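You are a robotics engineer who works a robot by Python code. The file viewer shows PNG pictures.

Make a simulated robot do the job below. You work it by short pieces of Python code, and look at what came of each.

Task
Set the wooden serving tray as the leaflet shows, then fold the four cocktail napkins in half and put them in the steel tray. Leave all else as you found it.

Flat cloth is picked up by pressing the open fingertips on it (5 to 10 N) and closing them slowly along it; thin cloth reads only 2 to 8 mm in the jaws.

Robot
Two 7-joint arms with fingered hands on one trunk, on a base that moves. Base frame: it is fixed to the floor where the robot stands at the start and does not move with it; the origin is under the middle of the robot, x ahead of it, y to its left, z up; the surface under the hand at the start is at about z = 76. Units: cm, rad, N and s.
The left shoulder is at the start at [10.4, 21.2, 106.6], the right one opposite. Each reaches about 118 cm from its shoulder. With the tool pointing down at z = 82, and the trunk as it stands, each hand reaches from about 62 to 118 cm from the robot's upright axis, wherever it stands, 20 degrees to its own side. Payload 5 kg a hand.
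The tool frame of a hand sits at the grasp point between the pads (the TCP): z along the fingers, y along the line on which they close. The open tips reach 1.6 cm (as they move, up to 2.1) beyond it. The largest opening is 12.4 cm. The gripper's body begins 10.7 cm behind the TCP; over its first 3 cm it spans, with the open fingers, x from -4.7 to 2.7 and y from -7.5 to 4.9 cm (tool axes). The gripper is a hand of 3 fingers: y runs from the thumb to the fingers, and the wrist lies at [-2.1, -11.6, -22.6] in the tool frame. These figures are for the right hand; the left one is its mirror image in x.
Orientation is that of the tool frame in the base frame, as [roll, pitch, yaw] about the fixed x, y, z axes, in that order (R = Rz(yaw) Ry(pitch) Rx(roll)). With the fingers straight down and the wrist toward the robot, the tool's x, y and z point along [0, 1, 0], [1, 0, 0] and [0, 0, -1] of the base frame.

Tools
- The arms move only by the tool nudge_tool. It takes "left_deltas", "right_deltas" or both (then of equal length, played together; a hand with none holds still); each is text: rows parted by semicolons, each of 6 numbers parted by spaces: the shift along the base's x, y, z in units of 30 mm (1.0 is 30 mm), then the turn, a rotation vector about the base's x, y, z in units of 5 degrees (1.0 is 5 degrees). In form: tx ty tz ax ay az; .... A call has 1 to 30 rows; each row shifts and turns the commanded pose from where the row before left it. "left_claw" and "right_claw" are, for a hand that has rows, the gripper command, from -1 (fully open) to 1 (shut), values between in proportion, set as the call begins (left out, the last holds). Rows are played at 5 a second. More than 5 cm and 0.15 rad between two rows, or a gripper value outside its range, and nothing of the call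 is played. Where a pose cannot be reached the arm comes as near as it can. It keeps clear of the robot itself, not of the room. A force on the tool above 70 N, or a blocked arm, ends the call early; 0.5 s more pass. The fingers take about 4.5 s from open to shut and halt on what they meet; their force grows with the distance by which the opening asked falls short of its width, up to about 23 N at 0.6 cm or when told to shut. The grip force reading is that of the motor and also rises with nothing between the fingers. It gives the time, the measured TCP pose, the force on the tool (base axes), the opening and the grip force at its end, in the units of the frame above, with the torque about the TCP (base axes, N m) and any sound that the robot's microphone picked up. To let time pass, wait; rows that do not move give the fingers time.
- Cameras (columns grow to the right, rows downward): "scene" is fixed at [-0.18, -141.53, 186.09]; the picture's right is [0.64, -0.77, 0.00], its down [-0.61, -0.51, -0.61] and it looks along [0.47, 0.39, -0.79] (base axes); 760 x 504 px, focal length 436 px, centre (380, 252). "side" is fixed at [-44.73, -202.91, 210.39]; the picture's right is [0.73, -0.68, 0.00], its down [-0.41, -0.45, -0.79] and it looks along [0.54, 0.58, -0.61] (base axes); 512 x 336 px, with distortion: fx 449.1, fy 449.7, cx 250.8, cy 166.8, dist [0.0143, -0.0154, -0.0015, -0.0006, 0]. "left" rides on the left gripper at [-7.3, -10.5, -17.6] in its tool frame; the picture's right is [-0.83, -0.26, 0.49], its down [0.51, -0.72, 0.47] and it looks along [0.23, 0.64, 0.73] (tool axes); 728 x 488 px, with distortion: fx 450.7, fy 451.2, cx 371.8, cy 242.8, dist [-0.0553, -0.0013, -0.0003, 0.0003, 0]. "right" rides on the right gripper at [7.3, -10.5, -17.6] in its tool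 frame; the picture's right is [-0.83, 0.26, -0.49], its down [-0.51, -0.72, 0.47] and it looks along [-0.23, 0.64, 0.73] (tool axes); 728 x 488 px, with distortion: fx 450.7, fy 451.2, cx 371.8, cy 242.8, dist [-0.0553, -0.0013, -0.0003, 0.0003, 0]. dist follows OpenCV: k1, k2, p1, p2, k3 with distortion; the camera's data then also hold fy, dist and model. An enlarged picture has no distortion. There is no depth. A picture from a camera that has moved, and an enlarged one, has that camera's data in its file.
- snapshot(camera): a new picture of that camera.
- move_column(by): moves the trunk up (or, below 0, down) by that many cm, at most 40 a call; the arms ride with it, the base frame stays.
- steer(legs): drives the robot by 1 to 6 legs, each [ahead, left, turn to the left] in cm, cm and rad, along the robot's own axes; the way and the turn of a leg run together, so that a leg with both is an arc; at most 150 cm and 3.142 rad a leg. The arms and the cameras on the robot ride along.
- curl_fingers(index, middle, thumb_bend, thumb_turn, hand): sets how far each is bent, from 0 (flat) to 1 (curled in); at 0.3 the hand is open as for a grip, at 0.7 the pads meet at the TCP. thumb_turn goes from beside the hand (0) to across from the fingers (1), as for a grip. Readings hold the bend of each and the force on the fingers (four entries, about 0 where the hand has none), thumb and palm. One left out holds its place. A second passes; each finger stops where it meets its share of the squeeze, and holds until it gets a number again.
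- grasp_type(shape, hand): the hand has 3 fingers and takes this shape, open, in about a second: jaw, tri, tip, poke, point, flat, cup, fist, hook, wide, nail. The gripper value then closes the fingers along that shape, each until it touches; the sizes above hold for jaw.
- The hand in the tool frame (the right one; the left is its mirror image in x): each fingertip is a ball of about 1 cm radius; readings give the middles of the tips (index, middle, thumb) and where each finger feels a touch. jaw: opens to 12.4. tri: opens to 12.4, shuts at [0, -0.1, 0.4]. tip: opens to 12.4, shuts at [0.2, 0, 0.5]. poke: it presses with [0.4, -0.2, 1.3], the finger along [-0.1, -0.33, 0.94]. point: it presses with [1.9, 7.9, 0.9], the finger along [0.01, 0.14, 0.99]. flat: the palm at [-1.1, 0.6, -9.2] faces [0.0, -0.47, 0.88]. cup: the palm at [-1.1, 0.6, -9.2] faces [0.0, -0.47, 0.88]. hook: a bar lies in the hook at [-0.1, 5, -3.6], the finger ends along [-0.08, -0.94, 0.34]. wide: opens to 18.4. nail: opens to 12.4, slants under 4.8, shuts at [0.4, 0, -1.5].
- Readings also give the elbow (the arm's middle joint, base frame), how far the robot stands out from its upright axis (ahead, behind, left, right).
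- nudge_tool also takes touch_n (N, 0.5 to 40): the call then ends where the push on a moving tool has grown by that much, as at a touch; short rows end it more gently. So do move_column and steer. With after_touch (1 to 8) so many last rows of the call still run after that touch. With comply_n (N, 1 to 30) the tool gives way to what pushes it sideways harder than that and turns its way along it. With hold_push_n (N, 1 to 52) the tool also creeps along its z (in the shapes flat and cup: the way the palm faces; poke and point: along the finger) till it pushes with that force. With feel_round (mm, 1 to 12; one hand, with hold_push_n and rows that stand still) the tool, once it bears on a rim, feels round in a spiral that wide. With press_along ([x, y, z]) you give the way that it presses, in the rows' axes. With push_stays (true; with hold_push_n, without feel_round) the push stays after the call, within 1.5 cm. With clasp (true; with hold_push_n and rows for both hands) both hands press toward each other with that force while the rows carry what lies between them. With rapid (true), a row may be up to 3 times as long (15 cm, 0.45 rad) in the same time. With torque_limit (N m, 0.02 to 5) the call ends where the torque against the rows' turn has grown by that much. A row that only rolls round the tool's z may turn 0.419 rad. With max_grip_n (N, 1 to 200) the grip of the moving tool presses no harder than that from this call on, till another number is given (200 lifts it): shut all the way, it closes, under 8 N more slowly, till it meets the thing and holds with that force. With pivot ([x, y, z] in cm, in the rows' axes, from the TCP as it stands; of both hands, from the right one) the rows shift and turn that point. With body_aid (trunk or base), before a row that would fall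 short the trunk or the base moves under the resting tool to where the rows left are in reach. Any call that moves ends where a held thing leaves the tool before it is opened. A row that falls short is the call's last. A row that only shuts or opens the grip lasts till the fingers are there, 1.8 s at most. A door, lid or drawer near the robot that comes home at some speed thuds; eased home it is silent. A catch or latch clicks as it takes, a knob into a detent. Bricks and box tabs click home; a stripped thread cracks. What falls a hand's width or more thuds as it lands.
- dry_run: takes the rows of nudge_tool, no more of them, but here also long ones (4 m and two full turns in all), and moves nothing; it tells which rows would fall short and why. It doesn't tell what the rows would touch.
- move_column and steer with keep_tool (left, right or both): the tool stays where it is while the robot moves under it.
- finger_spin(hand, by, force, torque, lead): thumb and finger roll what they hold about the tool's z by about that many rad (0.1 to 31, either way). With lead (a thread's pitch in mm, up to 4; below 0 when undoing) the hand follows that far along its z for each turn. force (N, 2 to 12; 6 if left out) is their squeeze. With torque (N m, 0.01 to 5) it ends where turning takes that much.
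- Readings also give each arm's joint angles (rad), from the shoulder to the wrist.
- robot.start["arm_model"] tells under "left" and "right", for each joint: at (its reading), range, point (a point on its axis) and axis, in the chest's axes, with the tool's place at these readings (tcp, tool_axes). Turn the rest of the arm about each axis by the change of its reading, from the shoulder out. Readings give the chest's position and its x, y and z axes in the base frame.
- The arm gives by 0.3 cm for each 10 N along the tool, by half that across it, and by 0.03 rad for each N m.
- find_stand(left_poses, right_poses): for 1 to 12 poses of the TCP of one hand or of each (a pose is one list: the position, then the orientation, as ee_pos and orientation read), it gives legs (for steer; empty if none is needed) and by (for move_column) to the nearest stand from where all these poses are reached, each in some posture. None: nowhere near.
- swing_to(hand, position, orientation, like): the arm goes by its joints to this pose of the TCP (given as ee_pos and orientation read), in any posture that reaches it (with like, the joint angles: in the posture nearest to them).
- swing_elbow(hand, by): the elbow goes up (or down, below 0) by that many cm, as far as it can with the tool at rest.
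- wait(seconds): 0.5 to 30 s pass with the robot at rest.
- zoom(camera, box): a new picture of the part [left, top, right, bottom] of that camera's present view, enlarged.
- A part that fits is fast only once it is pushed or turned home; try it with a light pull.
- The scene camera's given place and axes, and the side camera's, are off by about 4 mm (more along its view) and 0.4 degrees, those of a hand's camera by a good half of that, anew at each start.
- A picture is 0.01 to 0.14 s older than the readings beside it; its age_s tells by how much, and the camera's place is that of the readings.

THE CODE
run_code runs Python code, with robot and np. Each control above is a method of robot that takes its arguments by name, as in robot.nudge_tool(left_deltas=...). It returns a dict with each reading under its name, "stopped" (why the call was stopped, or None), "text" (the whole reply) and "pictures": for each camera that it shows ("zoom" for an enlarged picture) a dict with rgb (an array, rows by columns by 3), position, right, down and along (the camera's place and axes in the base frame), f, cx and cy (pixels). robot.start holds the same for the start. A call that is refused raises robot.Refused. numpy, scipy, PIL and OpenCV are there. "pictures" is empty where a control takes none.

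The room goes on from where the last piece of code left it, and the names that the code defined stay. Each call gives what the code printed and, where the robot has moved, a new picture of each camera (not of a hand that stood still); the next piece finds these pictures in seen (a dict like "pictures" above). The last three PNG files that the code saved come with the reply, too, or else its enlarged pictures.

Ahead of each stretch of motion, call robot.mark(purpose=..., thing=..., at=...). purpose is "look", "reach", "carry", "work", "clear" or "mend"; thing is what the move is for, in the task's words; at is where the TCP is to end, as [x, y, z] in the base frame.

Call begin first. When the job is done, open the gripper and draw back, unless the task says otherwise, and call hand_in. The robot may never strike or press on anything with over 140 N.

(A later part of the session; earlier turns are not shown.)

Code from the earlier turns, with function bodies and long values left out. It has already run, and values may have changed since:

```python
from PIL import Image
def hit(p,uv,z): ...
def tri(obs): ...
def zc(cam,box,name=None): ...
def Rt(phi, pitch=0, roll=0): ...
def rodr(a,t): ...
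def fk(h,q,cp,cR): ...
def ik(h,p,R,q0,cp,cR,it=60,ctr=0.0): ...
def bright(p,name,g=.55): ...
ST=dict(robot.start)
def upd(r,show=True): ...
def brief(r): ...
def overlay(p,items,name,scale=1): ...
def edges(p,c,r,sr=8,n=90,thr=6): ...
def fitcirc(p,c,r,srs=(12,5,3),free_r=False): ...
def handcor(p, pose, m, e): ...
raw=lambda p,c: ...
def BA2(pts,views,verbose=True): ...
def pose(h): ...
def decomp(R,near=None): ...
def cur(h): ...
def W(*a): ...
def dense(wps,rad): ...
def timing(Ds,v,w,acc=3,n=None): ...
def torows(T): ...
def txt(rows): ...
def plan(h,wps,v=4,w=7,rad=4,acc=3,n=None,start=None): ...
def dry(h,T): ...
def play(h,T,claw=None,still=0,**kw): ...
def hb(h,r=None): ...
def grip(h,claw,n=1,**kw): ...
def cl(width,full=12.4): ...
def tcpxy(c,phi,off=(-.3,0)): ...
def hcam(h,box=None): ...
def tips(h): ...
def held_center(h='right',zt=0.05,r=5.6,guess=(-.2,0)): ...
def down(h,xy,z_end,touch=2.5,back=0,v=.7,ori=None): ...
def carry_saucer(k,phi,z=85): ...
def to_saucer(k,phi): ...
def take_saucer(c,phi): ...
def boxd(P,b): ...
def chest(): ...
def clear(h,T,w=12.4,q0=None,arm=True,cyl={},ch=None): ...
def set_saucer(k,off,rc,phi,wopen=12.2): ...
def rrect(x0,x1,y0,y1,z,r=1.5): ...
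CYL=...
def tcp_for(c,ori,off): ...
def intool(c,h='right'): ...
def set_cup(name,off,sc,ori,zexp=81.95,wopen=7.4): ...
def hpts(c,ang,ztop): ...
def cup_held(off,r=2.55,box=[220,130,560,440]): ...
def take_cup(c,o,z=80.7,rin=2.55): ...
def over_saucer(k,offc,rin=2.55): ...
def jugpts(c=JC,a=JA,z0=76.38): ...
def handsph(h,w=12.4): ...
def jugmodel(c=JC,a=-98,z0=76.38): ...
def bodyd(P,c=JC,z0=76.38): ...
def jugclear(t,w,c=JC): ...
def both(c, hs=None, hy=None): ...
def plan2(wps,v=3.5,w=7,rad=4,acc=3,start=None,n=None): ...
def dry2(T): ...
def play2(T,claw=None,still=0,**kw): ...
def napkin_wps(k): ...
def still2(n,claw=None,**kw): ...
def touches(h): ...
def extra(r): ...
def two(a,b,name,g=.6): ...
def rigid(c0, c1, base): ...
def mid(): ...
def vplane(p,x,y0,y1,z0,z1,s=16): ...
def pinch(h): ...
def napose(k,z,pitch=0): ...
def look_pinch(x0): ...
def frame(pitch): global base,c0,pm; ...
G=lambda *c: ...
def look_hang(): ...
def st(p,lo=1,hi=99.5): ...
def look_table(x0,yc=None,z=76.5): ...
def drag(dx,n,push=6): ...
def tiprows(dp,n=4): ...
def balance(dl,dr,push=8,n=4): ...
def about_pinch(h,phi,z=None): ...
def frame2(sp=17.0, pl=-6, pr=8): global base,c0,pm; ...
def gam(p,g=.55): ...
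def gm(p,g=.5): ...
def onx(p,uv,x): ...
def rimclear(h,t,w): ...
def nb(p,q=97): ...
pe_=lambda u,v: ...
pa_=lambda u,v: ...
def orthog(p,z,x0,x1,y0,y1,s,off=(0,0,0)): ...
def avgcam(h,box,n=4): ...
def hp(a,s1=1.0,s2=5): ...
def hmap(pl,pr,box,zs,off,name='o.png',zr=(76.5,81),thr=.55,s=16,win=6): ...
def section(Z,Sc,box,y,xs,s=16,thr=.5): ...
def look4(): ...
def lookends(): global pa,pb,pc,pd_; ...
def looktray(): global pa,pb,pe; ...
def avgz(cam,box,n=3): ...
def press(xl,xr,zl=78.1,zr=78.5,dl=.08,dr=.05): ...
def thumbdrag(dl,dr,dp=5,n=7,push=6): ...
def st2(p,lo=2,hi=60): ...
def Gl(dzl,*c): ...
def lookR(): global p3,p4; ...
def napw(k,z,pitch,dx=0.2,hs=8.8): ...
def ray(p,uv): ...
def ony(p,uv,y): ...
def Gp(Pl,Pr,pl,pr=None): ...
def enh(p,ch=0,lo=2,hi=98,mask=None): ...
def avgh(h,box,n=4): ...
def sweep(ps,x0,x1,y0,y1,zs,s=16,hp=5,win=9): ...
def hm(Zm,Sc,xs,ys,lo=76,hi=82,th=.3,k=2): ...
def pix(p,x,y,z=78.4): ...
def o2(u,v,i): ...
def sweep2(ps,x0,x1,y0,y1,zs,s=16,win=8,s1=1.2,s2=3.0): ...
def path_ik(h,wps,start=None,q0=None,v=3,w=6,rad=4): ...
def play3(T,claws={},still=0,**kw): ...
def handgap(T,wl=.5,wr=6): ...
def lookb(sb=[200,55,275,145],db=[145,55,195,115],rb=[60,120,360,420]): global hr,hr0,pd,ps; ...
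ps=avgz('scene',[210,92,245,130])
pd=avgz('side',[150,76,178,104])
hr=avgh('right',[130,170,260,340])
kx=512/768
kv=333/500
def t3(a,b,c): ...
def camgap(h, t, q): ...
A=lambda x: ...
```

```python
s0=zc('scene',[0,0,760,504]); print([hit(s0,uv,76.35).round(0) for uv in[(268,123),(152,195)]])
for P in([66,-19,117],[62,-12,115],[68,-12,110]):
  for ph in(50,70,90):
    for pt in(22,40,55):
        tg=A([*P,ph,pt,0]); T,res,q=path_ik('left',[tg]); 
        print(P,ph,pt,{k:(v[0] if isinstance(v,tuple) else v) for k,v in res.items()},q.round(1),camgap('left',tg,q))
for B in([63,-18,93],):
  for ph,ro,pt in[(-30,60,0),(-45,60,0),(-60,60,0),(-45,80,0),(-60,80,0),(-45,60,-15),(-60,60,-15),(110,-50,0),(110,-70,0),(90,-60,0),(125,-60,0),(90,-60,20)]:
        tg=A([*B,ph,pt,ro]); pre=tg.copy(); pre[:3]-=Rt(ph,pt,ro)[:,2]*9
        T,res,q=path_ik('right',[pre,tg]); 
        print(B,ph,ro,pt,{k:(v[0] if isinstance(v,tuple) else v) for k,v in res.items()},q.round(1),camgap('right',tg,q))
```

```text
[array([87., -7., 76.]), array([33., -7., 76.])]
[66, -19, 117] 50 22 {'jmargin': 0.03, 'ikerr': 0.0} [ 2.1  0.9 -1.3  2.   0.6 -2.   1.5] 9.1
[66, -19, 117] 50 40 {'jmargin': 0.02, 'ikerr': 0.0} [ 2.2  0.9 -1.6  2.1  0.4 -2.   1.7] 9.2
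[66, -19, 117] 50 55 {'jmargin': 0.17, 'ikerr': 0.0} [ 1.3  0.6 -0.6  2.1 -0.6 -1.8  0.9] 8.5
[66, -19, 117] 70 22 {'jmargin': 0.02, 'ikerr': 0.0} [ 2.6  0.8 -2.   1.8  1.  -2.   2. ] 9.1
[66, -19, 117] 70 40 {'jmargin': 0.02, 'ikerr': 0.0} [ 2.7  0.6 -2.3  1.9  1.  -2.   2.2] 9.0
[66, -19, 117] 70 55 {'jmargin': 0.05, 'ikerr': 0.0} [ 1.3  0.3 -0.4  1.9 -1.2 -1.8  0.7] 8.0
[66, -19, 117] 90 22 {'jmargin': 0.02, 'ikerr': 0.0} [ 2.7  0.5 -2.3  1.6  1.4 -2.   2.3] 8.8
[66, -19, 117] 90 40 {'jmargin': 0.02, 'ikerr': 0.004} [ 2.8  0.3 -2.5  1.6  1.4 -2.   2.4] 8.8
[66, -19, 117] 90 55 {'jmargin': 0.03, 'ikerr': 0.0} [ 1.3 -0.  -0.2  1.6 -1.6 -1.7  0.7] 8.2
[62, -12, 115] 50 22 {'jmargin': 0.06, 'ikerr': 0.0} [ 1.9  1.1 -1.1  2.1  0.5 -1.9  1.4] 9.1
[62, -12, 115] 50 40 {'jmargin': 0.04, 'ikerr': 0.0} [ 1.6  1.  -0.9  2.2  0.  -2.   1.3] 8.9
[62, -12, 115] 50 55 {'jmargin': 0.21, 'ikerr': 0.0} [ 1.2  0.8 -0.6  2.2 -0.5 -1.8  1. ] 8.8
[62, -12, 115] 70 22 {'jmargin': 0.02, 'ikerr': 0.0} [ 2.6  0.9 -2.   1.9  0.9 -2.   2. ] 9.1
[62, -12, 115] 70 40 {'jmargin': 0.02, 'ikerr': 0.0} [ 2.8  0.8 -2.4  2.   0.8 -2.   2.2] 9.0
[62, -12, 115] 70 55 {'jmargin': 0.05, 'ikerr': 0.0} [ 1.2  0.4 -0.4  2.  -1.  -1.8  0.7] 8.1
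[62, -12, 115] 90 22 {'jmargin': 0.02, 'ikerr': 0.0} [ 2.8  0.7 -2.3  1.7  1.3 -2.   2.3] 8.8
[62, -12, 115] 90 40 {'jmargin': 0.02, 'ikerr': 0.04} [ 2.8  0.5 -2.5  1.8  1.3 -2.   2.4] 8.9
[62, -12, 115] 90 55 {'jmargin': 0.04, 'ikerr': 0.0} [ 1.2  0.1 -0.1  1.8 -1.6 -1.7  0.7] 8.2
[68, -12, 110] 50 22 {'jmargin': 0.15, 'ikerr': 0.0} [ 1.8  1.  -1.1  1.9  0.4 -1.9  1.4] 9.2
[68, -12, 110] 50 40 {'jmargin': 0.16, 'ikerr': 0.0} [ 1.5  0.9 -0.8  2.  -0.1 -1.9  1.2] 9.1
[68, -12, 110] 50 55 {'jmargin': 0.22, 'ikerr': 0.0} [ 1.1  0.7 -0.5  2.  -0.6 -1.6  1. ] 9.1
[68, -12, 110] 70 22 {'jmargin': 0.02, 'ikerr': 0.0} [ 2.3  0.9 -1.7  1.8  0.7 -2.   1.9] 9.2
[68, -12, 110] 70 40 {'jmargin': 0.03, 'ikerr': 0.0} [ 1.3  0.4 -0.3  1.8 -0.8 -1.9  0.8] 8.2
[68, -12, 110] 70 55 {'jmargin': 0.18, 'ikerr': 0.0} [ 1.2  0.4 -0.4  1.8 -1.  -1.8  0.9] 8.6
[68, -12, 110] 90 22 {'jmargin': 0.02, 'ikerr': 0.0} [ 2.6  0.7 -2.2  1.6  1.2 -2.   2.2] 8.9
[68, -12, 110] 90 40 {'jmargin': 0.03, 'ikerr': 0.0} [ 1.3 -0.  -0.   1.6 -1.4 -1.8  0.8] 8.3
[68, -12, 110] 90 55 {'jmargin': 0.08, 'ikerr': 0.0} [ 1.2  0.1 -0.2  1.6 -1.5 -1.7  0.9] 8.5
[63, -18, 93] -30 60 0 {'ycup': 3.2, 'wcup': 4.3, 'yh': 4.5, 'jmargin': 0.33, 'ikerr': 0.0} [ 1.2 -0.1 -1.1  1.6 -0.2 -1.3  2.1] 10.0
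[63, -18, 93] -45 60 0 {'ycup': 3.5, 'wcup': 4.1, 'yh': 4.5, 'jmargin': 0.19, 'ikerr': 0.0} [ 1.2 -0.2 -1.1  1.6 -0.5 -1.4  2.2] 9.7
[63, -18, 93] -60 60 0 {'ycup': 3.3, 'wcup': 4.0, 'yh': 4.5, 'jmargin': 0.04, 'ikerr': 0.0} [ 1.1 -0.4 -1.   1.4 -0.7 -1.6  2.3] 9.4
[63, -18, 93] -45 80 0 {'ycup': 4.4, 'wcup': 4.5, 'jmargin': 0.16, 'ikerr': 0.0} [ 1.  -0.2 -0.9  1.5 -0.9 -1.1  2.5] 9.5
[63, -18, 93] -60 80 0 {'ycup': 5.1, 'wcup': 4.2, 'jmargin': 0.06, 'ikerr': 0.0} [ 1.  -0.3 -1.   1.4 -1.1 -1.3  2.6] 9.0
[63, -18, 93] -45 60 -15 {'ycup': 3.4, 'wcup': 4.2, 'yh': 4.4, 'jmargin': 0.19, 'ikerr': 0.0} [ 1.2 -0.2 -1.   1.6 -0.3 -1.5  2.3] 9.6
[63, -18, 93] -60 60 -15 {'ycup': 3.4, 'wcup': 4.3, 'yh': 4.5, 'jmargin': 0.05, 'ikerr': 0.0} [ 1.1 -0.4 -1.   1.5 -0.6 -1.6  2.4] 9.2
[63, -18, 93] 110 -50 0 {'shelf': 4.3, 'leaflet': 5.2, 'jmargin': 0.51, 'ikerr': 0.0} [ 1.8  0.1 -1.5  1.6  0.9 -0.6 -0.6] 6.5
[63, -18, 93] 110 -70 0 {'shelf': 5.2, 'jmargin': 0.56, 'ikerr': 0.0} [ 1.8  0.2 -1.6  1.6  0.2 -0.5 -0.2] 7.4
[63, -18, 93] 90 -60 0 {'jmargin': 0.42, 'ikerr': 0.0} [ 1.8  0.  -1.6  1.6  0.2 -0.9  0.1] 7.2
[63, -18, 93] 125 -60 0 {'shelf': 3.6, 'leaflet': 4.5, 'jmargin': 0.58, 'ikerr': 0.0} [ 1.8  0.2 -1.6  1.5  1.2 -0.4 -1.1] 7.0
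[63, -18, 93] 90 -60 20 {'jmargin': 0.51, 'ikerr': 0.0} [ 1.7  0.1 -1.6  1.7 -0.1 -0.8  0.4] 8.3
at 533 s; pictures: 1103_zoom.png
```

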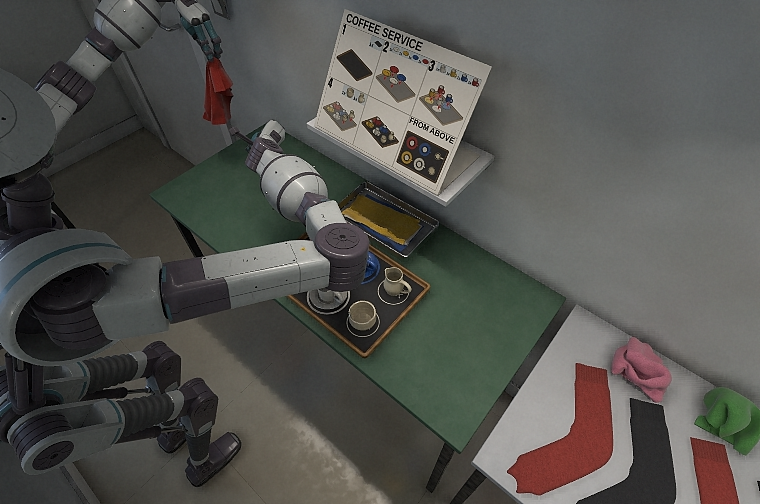

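```python
for P,ph,pt,ro in[([68,-20,115],62,48,0),([68,-20,115],62,42,-10),([68,-20,115],65,40,-20),([70,-20,114],65,50,0),([70,-20,114],70,45,-15)]:
    tg=A([*P,ph,pt,ro])
    wps=[{'left':A([67,-19.5,117,-15,38,0]),'right':A([60,-35,98,-15,4,55])},{'left':tg,'right':A([57.5,-29,99,-45,0,62])}]
    T=plan2(wps,v=2,w=7,rad=1); print(P,ph,pt,ro,len(T['left']),handgap(T))
    for h in T: print('  ',h,clear(h,T[h],4 if h=='right' else .5,cyl=CYL),clear.q.round(1))
    print('  ',dry2(T).split('\n')[0])
```

```text
[68, -20, 115] 62 48 0 26 2.3
   left {'jmargin': 0.06, 'ikerr': 0.0} [ 1.3  0.4 -0.5  1.9 -0.8 -1.9  0.8]
   right {'wcup': (4.3, 17, 23), 'jmargin': 0.31, 'ikerr': 0.0} [ 1.  -0.1 -0.9  2.  -0.5 -1.5  2. ]
   every row is in reach
[68, -20, 115] 62 42 -10 26 3.1
   left {'jmargin': 0.04, 'ikerr': 0.0} [ 1.4  0.5 -0.6  2.  -0.5 -2.   1. ]
   right {'wcup': (4.3, 17, 23), 'jmargin': 0.31, 'ikerr': 0.0} [ 1.  -0.1 -0.9  2.  -0.5 -1.5  2. ]
   every row is in reach
[68, -20, 115] 65 40 -20 27 2.5
   left {'jmargin': 0.04, 'ikerr': 0.0} [ 1.5  0.7 -0.7  2.1 -0.3 -2.   1.3]
   right {'wcup': (4.4, 17, 23), 'jmargin': 0.3, 'ikerr': 0.0} [ 1.  -0.1 -0.9  2.  -0.5 -1.5  2. ]
   every row is in reach
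[70, -20, 114] 65 50 0 27 2.1
   left {'jmargin': 0.05, 'ikerr': 0.0} [ 1.3  0.4 -0.5  1.8 -0.9 -1.9  0.8]
   right {'wcup': (4.2, 16, 23), 'jmargin': 0.29, 'ikerr': 0.0} [ 1.  -0.1 -0.9  2.  -0.5 -1.5  2. ]
   every row is in reach
[70, -20, 114] 70 45 -15 27 2.0
   left {'jmargin': 0.04, 'ikerr': 0.0} [ 1.4  0.5 -0.6  1.9 -0.6 -1.9  1.1]
   right {'wcup': (4.2, 16, 23), 'jmargin': 0.29, 'ikerr': 0.0} [ 1.  -0.1 -0.9  2.  -0.5 -1.5  2. ]
   every row is in reach
at 538 s; pictures: scene, side
```

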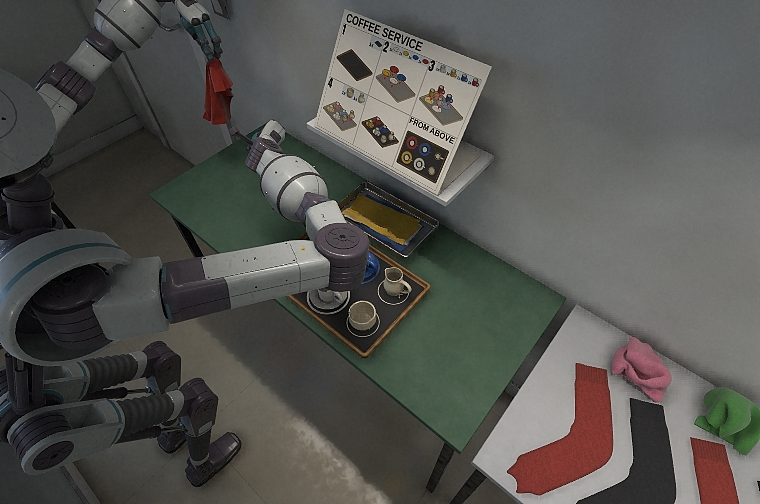

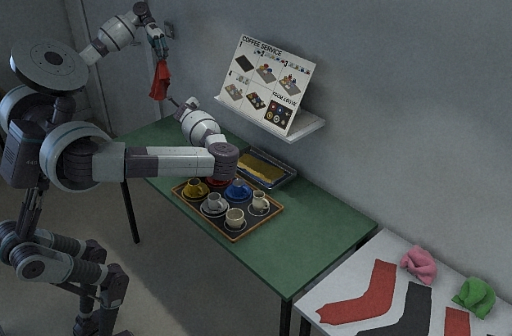

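```python
def armsph(h,t,q,w):
    Ps,rs=handsph(h,w); P=t[:3]+Ps@Rt(*t[3:6]).T; _,_,J,_=fk(h,q,*chest())
    f=A([.15,.3,.45,.6,.8,1.]); return np.r_[P,J[5]+(J[3]-J[5])*f[:,None]],np.r_[rs,[5,7.5,8.5,7.5,5.5,7]]
def armgap(T,wl=.5,wr=4,q0=None):
    q={h:A(ST[h+'_joint angles']) for h in T} if q0 is None else dict(q0); m=(99,); c_,R_=chest()
    for i in range(len(T['left'])):
        S={}
        for h,w in(('left',wl),('right',wr)):
            t=T[h][i]; q[h],e,mg,J=ik(h,t[:3],Rt(*t[3:6]),q[h],c_,R_,it=12,ctr=.05); S[h]=armsph(h,t,q[h],w)
        D=np.linalg.norm(S['left'][0][:,None]-S['right'][0][None],axis=2)-S['left'][1][:,None]-S['right'][1][None]
        if D.min()<m[0]: m=(round(float(D.min()),1),i,*[int(x) for x in np.unravel_index(D.argmin(),D.shape)])
    armgap.q=q; return m
for P,ph,pt,ro in[([68,-20,120],60,45,0),([68,-20,120],55,35,0),([70,-20,119],60,30,-15),([72,-20,118],60,38,-8)]:
  for rr in(70,80):
    tg=A([*P,ph,pt,ro]); g=A([P[0]-1,P[1]-1,P[2]-21.5,-45,0,rr]); pre=g.copy(); pre[:3]-=Rt(*g[3:6])[:,2]*12
    wps=[{'left':A([67,-19.5,119,-15,34,0]),'right':A([60,-35,99,-15,4,60])},{'left':tg,'right':pre},{'left':tg,'right':g}]
    T=plan2(wps,v=2,w=7,rad=.3); print(P,ph,pt,ro,rr,len(T['left']),armgap(T),[{k:(v[0] if isinstance(v,tuple) else v) for k,v in clear(h,T[h],4,cyl=CYL).items()} for h in T],armgap.q['left'].round(1))
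```

```text
[68, -20, 120] 60 45 0 70 32 (-10.4, 28, 21, 16) [{'jmargin': 0.03, 'ikerr': 0.0}, {'wcup': 5.0, 'jmargin': 0.19, 'ikerr': 0.0}] [ 1.3  0.  -0.1  1.9 -1.1 -1.6  0.4]
[68, -20, 120] 60 45 0 80 32 (-10.4, 28, 21, 17) [{'jmargin': 0.03, 'ikerr': 0.0}, {'ycup': 5.5, 'wcup': 5.3, 'jmargin': 0.18, 'ikerr': 0.0}] [ 1.3  0.  -0.1  1.9 -1.1 -1.6  0.4]
[68, -20, 120] 55 35 0 70 31 (4.7, 21, 19, 15) [{'jmargin': 0.02, 'ikerr': 0.0}, {'wcup': 5.0, 'jmargin': 0.19, 'ikerr': 0.0}] [ 2.4  0.8 -1.8  1.9  0.6 -2.   1.7]
[68, -20, 120] 55 35 0 80 31 (9.6, 21, 19, 15) [{'jmargin': 0.02, 'ikerr': 0.0}, {'ycup': 5.5, 'wcup': 5.3, 'jmargin': 0.18, 'ikerr': 0.0}] [ 2.4  0.8 -1.8  1.9  0.6 -2.   1.7]
[70, -20, 119] 60 30 -15 70 32 (4.7, 25, 19, 15) [{'jmargin': 0.02, 'ikerr': 0.0}, {'ycup': 5.9, 'wcup': 4.8, 'jmargin': 0.19, 'ikerr': 0.0}] [ 2.   0.9 -1.2  1.9  0.3 -2.   1.6]
[70, -20, 119] 60 30 -15 80 32 (8.7, 27, 20, 15) [{'jmargin': 0.02, 'ikerr': 0.0}, {'ycup': 5.3, 'wcup': 5.3, 'jmargin': 0.18, 'ikerr': 0.0}] [ 2.   0.9 -1.2  1.9  0.3 -2.   1.6]
[72, -20, 118] 60 38 -8 70 32 (-7.9, 30, 21, 17) [{'jmargin': 0.03, 'ikerr': 0.0}, {'ycup': 5.7, 'wcup': 4.8, 'jmargin': 0.19, 'ikerr': 0.0}] [ 1.4  0.2 -0.3  1.9 -0.7 -1.8  0.7]
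[72, -20, 118] 60 38 -8 80 32 (-5.9, 31, 21, 17) [{'jmargin': 0.03, 'ikerr': 0.0}, {'ycup': 5.0, 'wcup': 5.2, 'jmargin': 0.17, 'ikerr': 0.0}] [ 1.4  0.2 -0.3  1.9 -0.7 -1.8  0.7]
at 538 s; pictures: none, as the robot has not moved
```

```python
print(ST['left_elbow'])
for P,ph,pt,ro in[([70,-20,119],56,22,-8),([70,-20,119],56,15,-8)]:
    tg=A([*P,ph,pt,ro]); g=A([P[0]-1.5,P[1]-1,P[2]-21.5,-45,0,76]); pre=g.copy(); pre[:3]-=Rt(*g[3:6])[:,2]*13
    wps=[{'left':tg,'right':pre},{'left':tg,'right':g}]
    T=plan2(wps,v=2,w=7,rad=.3); print(P,ph,pt,ro,len(T['left']),armgap(T),[{k:(v[0] if isinstance(v,tuple) else v) for k,v in clear(h,T[h],4,cyl=CYL).items()} for h in T],armgap.q['left'].round(1),pre.round(1))
    print(dry2(T))
```

```text
[29.3, 0.6, 116.71]
[70, -20, 119] 56 22 -8 31 (11.7, 25, 20, 15) [{'jmargin': 0.04, 'ikerr': 0.0}, {'ycup': 5.3, 'wcup': 4.6, 'jmargin': 0.19, 'ikerr': 0.0}] [ 2.2  0.9 -1.5  1.9  0.7 -1.9  1.7] [ 59.6 -29.9 100.6 -45.    0.   76. ]
every row is in reach
left fingertips at the last pose, as now bent (base frame): [[71.3, -20.3, 118.7], [69.2, -18.9, 118.4], [69.6, -20.8, 118.0]]
right fingertips at the last pose, as now bent (base frame): [[71.9, -23.4, 98.1], [71.5, -23.8, 95.9], [66.0, -17.9, 97.4]]
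[70, -20, 119] 56 15 -8 31 (14.2, 25, 20, 15) [{'jmargin': 0.08, 'ikerr': 0.0}, {'ycup': 5.3, 'wcup': 4.6, 'jmargin': 0.19, 'ikerr': 0.0}] [ 2.3  0.9 -1.5  1.8  0.8 -1.9  1.7] [ 59.6 -29.9 100.6 -45.    0.   76. ]
every row is in reach
left fingertips at the last pose, as now bent (base frame): [[71.3, -20.3, 118.6], [69.2, -18.9, 118.4], [69.6, -20.8, 118.1]]
right fingertips at the last pose, as now bent (base frame): [[71.9, -23.4, 98.1], [71.5, -23.8, 95.9], [66.0, -17.9, 97.4]]
at 542 s; pictures: scene, side
```

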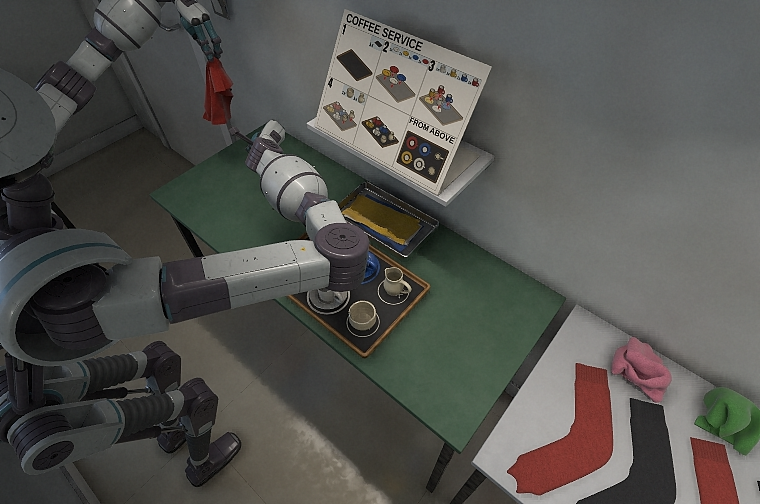

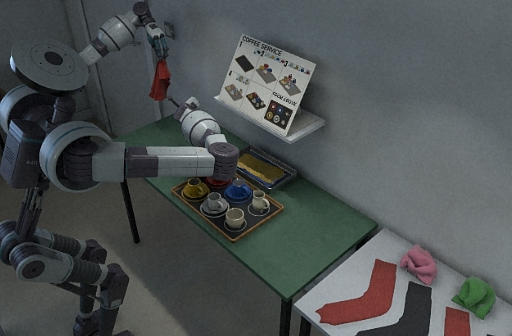

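```python
tg=A([70,-20,119,56,20,-4]); pre=A([59.3,-30.2,100.4,-45,0,76])
T=plan2([{'left':tg,'right':pre}],v=2,w=6.5,rad=.3); print(len(T['left']),armgap(T))
r=play3(T,{'right':cl(3.5)},still=4)
print(ST['left_elbow'],ST['right_elbow'],ST['left_joint angles'])
lookb(sb=[205,55,280,145],db=[148,55,198,115],rb=[100,40,480,420])
```

```text
27 (13.8, 25, 20, 15)
t=551.7 left [70.08, -19.97, 119.0, 56.31, 19.7, -4.02] F [-0.2, 0.3, -0.4] w 0.0 gf 22.7 ff [0.0, 0.0, 0.0, 0.0, 0.0, 0.0] stop: None
t=551.7 right [59.4, -30.1, 100.42, -44.76, 0.08, 76.2] F [1.8, 0.8, 0.2] w 3.32 gf 0.0 ff [0.0, 0.0, 0.1, 0.0, 0.1, 0.0] stop: None
[30.59, -0.39, 122.01] [35.01, -80.91, 93.4] [2.072, 0.833, -1.236, 1.808, 0.574, -2.012, 1.541]
at 552 s; pictures: scene, right, left, side, b.png
```

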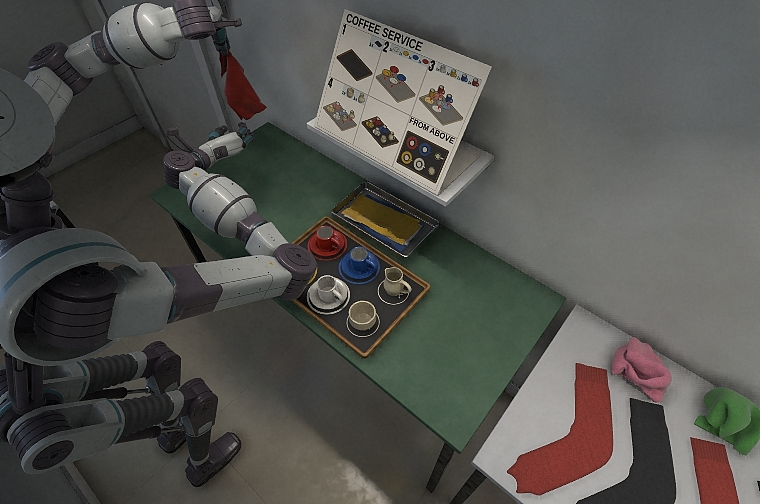

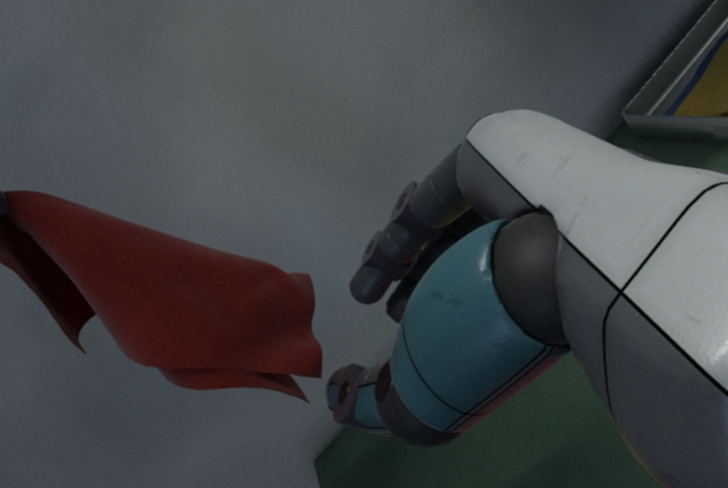

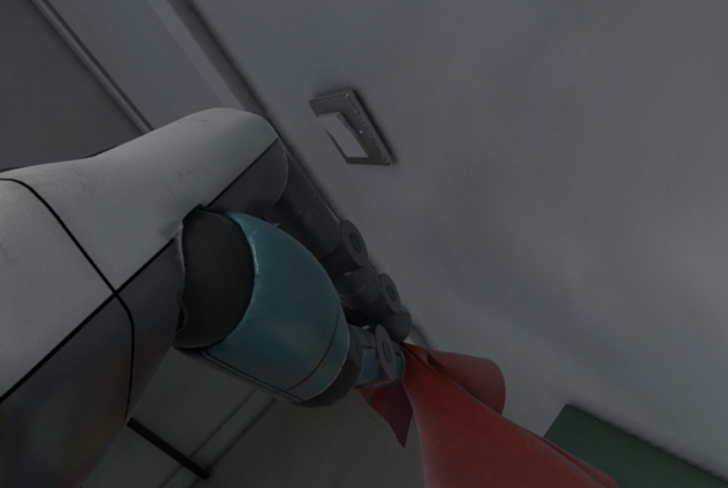

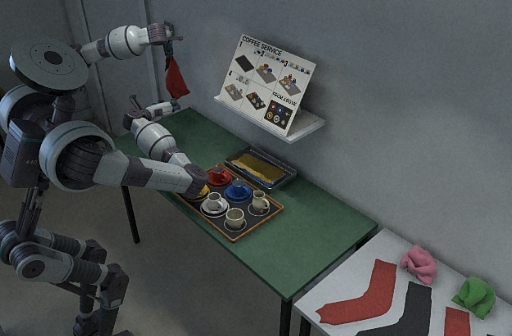

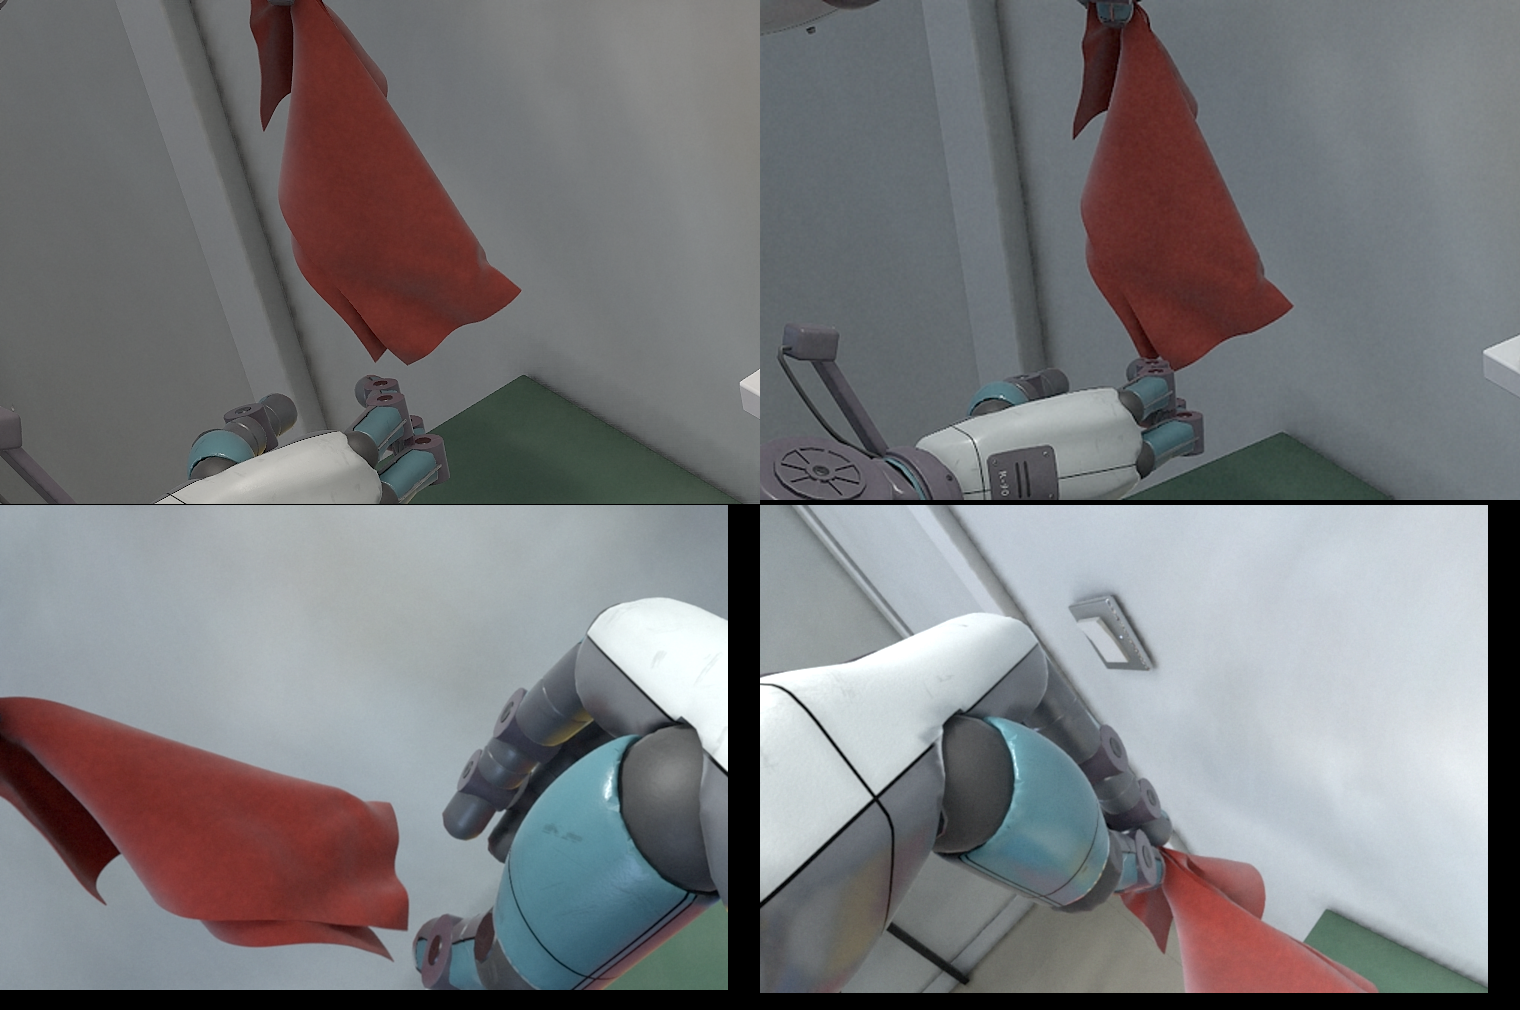

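```python
ps=avgz('scene',[228,92,272,124],2); pd=avgz('side',[162,78,194,102],2); hr=avgh('right',[200,260,360,420],3)
I=Image.new('RGB',(1520,1010)); I.paste(gm(ps,.6),(0,0)); I.paste(gm(pd,.6).resize((768,500),Image.BICUBIC),(760,0)); I.paste(nb(hr,99),(0,505)); I.save('b.png'); print(hr['position'],ST['clock'])
```

```text
[ 41.06432669 -33.3980349  111.68113567] 551.7
at 556 s; pictures: b.png
```

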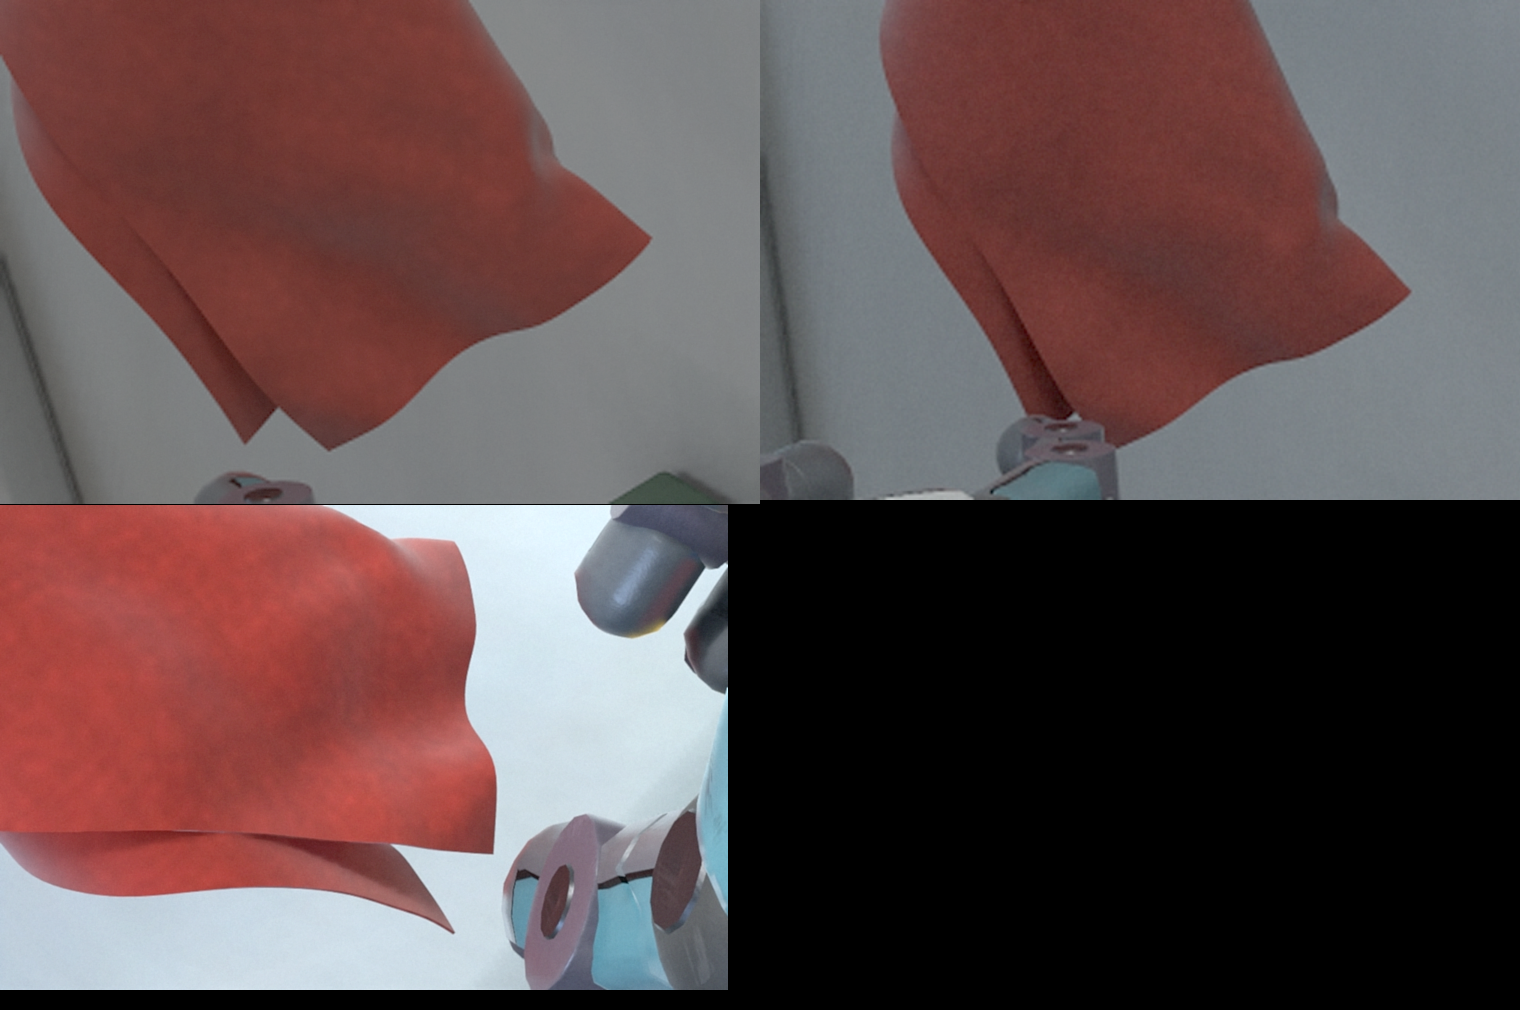

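```python
print('C',t3((329,451),None,(494,854)))
print('B',t3((245,444),None,(454,933)))
print('fold end',t3((652,238),(1411,292),(455,542)))
def edge3(pa_,la,pb_,lb,n=6):
    # match two image polylines by epipolar nearness
    la=A(la); lb=A(lb); tb=np.linspace(0,len(lb)-1,200); Lb=np.c_[np.interp(tb,range(len(lb)),lb[:,0]),np.interp(tb,range(len(lb)),lb[:,1])]
    out=[]
    for uv in la:
        rs=[tri([(pa_,tuple(uv)),(pb_,tuple(x))]) for x in Lb]; e=[np.abs(np.array(r[1])).sum() for r in rs]; j=int(np.argmin(e)); out.append((rs[j][0].round(1).tolist(),round(e[j],1)))
    return out
print('C hem',edge3(ps,[(280,407),(215,337),(165,268),(120,212)],hr,[(494,349),(390,339),(280,328),(190,325),(0,326)]))
print('C bottom',edge3(ps,[(365,432),(400,408),(445,365),(490,337),(550,318)],hr,[(494,349),(496,280),(488,245),(467,205),(470,150),(475,110),(455,37)]))
print('B hem',edge3(ps,[(215,402),(170,338),(110,275),(45,195)],hr,[(454,428),(400,405),(330,388),(250,383),(130,391),(60,380),(0,335)]))
print('B bottom',edge3(ps,[(262,426),(276,410)],hr,[(454,428),(425,380),(392,340)]))
print(tips('right').round(1))
```

```text
C (array([ 68.2, -23.7,  95.7]), [[-2.2, -8.7], [7.3, 1.7]])
B (array([ 67.2, -22. ,  95.7]), [[-2.4, -8.8], [7.7, 1.7]])
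fold end (array([ 74.9, -27.8,  99.1]), [[0.3, -3.5], [-0.9, -2.7], [5.7, 1.5]])
C hem [([67.4, -23.6, 97.0], np.float64(0.8)), ([66.6, -23.1, 98.9], np.float64(1.1)), ([66.3, -22.5, 100.5], np.float64(0.6)), ([66.0, -22.0, 101.8], np.float64(1.1))]
C bottom [([69.4, -23.2, 95.1], np.float64(4.6)), ([69.9, -24.1, 95.8], np.float64(0.6)), ([70.8, -25.0, 96.8], np.float64(0.6)), ([72.1, -24.9, 96.8], np.float64(0.7)), ([74.0, -24.4, 96.1], np.float64(0.6))]
B hem [([66.7, -22.1, 96.8], np.float64(0.7)), ([66.2, -21.9, 98.6], np.float64(0.8)), ([65.5, -21.7, 100.4], np.float64(1.2)), ([65.0, -20.8, 102.2], np.float64(0.7))]
B bottom [([67.9, -21.7, 95.4], np.float64(3.3)), ([68.4, -21.6, 95.4], np.float64(0.7))]
[[ 61.8 -31.4 101. ]
 [ 61.4 -32.   98.9]
 [ 57.7 -27.8 100.3]]
at 556 s; pictures: none, as the robot has not moved
```

```python
def bite(h,P,ph,pt,ro):
    R=Rt(ph,pt,ro); return np.r_[A(P)-R@A([0,0,.45]),ph,pt,ro]
for ph,pt,ro in[(-60,0,78),(-66,0,78),(-72,0,80),(-66,0,65)]:
    g=bite('right',(69.1,-22.8,97.6),ph,pt,ro); pre=g.copy(); pre[:3]-=Rt(*g[3:6])[:,2]*5.5
    T=plan2([{'left':cur('left'),'right':pre},{'left':cur('left'),'right':g}],v=1.5,w=5,rad=.3)
    print(ph,pt,ro,armgap(T),{k:(v[0] if isinstance(v,tuple) else v) for k,v in clear('right',T['right'],5,cyl=CYL).items()},clear.q.round(2),dry('right',T['right']).split('\n')[0])
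print(ST['right_joint angles'])
```

```text
-60 0 78 (13.2, 5, 20, 15) {'ycup': 5.2, 'wcup': 4.2, 'yh': 5.1, 'jmargin': 0.13, 'ikerr': 0.0} [ 1.09 -0.28 -0.93  1.47 -0.92 -1.32  2.5 ] every row is in reach
-66 0 78 (12.6, 5, 20, 15) {'ycup': 5.2, 'wcup': 4.2, 'yh': 5.1, 'jmargin': 0.08, 'ikerr': 0.0} [ 1.11 -0.32 -0.94  1.4  -0.98 -1.42  2.56] every row is in reach
-72 0 80 (12.9, 5, 20, 15) {'ycup': 5.2, 'wcup': 4.2, 'yh': 5.1, 'jmargin': 0.03, 'ikerr': 0.0} [ 1.13 -0.37 -0.95  1.31 -1.06 -1.49  2.65] every row is in reach
-66 0 65 (8.2, 6, 20, 15) {'ycup': 5.0, 'wcup': 4.2, 'yh': 5.1, 'jmargin': 0.06, 'ikerr': 0.0} [ 1.19 -0.34 -0.93  1.41 -0.79 -1.58  2.36] every row is in reach
[1.445, 0.178, -1.365, 1.957, -0.368, -1.56, 2.705]
at 561 s; pictures: scene, side
```

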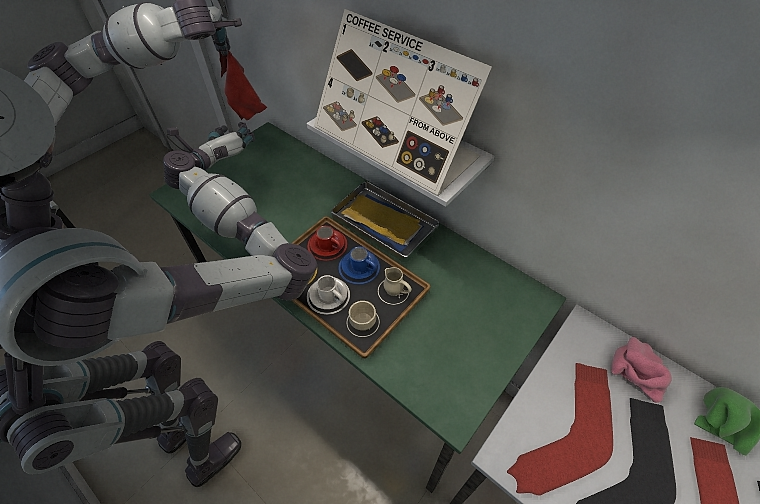

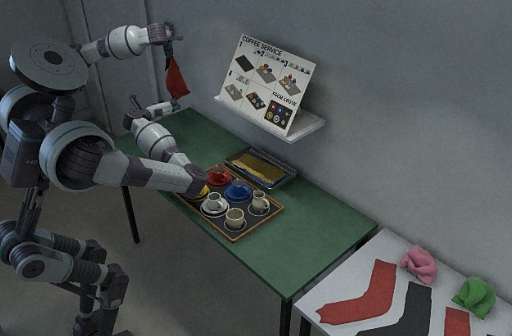

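```python
def elbow_track(h,T,ctr=0.0):
    q=A(ST[h+'_joint angles']); c_,R_=chest(); out=[]; m=99
    for t in T:
        q,e,mg,J=ik(h,t[:3],Rt(*t[3:6]),q,c_,R_,it=20,ctr=ctr); P,r=armsph(h,t,q,4)
        d=min((np.hypot(np.maximum(np.hypot(P[:,0]-cx,P[:,1]-cy)-cr,0),np.maximum(P[:,2]-cz,0))-r).min() for cx,cy,cr,cz in CYL.values()); m=min(m,d)
    return J[3].round(1),round(m,1),q.round(2),round(mg,2)
for ph,ro in[(-60,78),(-66,78),(-66,70)]:
    g=bite('right',(69.1,-22.8,97.6),ph,0,ro); pre=g.copy(); pre[:3]-=Rt(*g[3:6])[:,2]*5.5
    T=plan('right',[pre,g],v=1.5,w=5,rad=.3)
    print(ph,ro,elbow_track('right',T[:1]),elbow_track('right',T),elbow_track('right',T,.05))
pe=zc('side',[130,130,260,215]); gm(pe,.6).resize((1024,666),Image.BICUBIC).save('a.png')
```

```text
-60 78 (array([ 35. , -80.9,  93.4]), np.float64(5.1), array([ 1.45,  0.18, -1.36,  1.96, -0.37, -1.56,  2.71]), np.float64(0.3)) (array([ 35.2, -67.4,  94.5]), np.float64(4.2), array([ 1.47, -0.1 , -1.35,  1.47, -0.49, -1.61,  2.84]), np.float64(0.16)) (array([ 22.6, -60. ,  84.5]), np.float64(5.1), array([ 1.09, -0.28, -0.92,  1.47, -0.92, -1.32,  2.5 ]), np.float64(0.12))
-66 78 (array([ 35. , -80.9,  93.4]), np.float64(5.1), array([ 1.45,  0.18, -1.36,  1.96, -0.37, -1.56,  2.71]), np.float64(0.3)) (array([ 34.6, -64.6,  94.7]), np.float64(4.1), array([ 1.46, -0.16, -1.34,  1.4 , -0.52, -1.7 ,  2.86]), np.float64(0.15)) (array([ 23. , -58. ,  85.6]), np.float64(5.1), array([ 1.11, -0.32, -0.94,  1.4 , -0.98, -1.42,  2.56]), np.float64(0.08))
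-66 70 (array([ 35. , -80.9,  93.4]), np.float64(5.1), array([ 1.45,  0.18, -1.36,  1.96, -0.37, -1.56,  2.71]), np.float64(0.3)) (array([ 35.3, -64.1,  96. ]), np.float64(4.8), array([ 1.49, -0.18, -1.31,  1.41, -0.4 , -1.74,  2.75]), np.float64(0.23)) (array([ 24.5, -57.6,  87.1]), np.float64(5.1), array([ 1.16, -0.33, -0.93,  1.41, -0.86, -1.52,  2.43]), np.float64(0.07))
at 564 s; pictures: a.png
```

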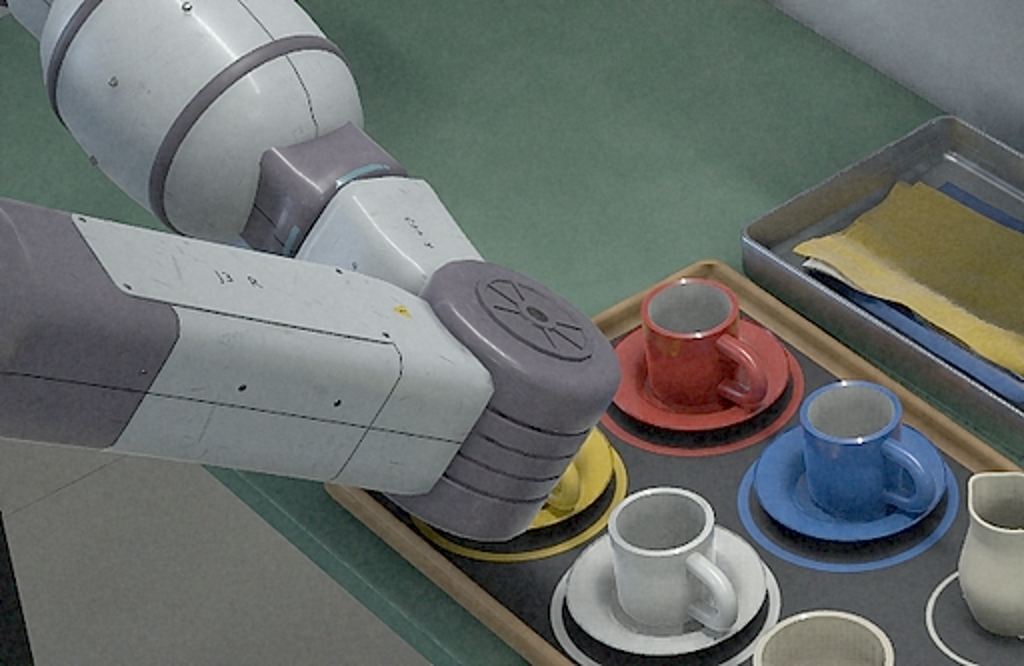

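```python
g=bite('right',(69.1,-22.8,97.6),-65,0,75); pre=g.copy(); pre[:3]-=Rt(*g[3:6])[:,2]*6.0
T=plan('right',[pre],v=1.5,w=4)
robot.mark(purpose='mend',thing='red cocktail napkin (take two corners together)',at=[float(x) for x in g[:3].round(1)])
r=play('right',T,claw=cl(5),still=1); print(ST['right_elbow'],ST['right_joint angles']); print(tips('right').round(1))
hr_old=hr
ps=avgz('scene',[222,96,266,128],2); pd=avgz('side',[160,80,192,104],2); hr=avgh('right',[200,240,420,460],2)
I=Image.new('RGB',(1520,1010)); I.paste(gm(ps,.6),(0,0)); I.paste(gm(pd,.6).resize((768,500),Image.BICUBIC),(760,0)); I.paste(nb(hr,99),(0,505)); I.save('b.png'); print(hr['position'])
```

```text
t=566.7 right [63.5, -25.46, 99.26, -65.36, -0.21, 75.17] F [2.7, 2.3, -0.3] w 4.64 gf 0.0 ff [0.0, 0.1, 0.0, 0.1, 0.1, 0.0] stop: None
[35.91, -67.78, 95.31] [1.497, -0.096, -1.393, 1.604, -0.435, -1.852, 2.813]
[[ 65.5 -28.3  99.9]
 [ 65.  -28.5  97.7]
 [ 62.3 -22.   99.2]]
[ 45.37386181 -22.03237545 110.83039211]
at 567 s; pictures: scene, right, side, b.png
```

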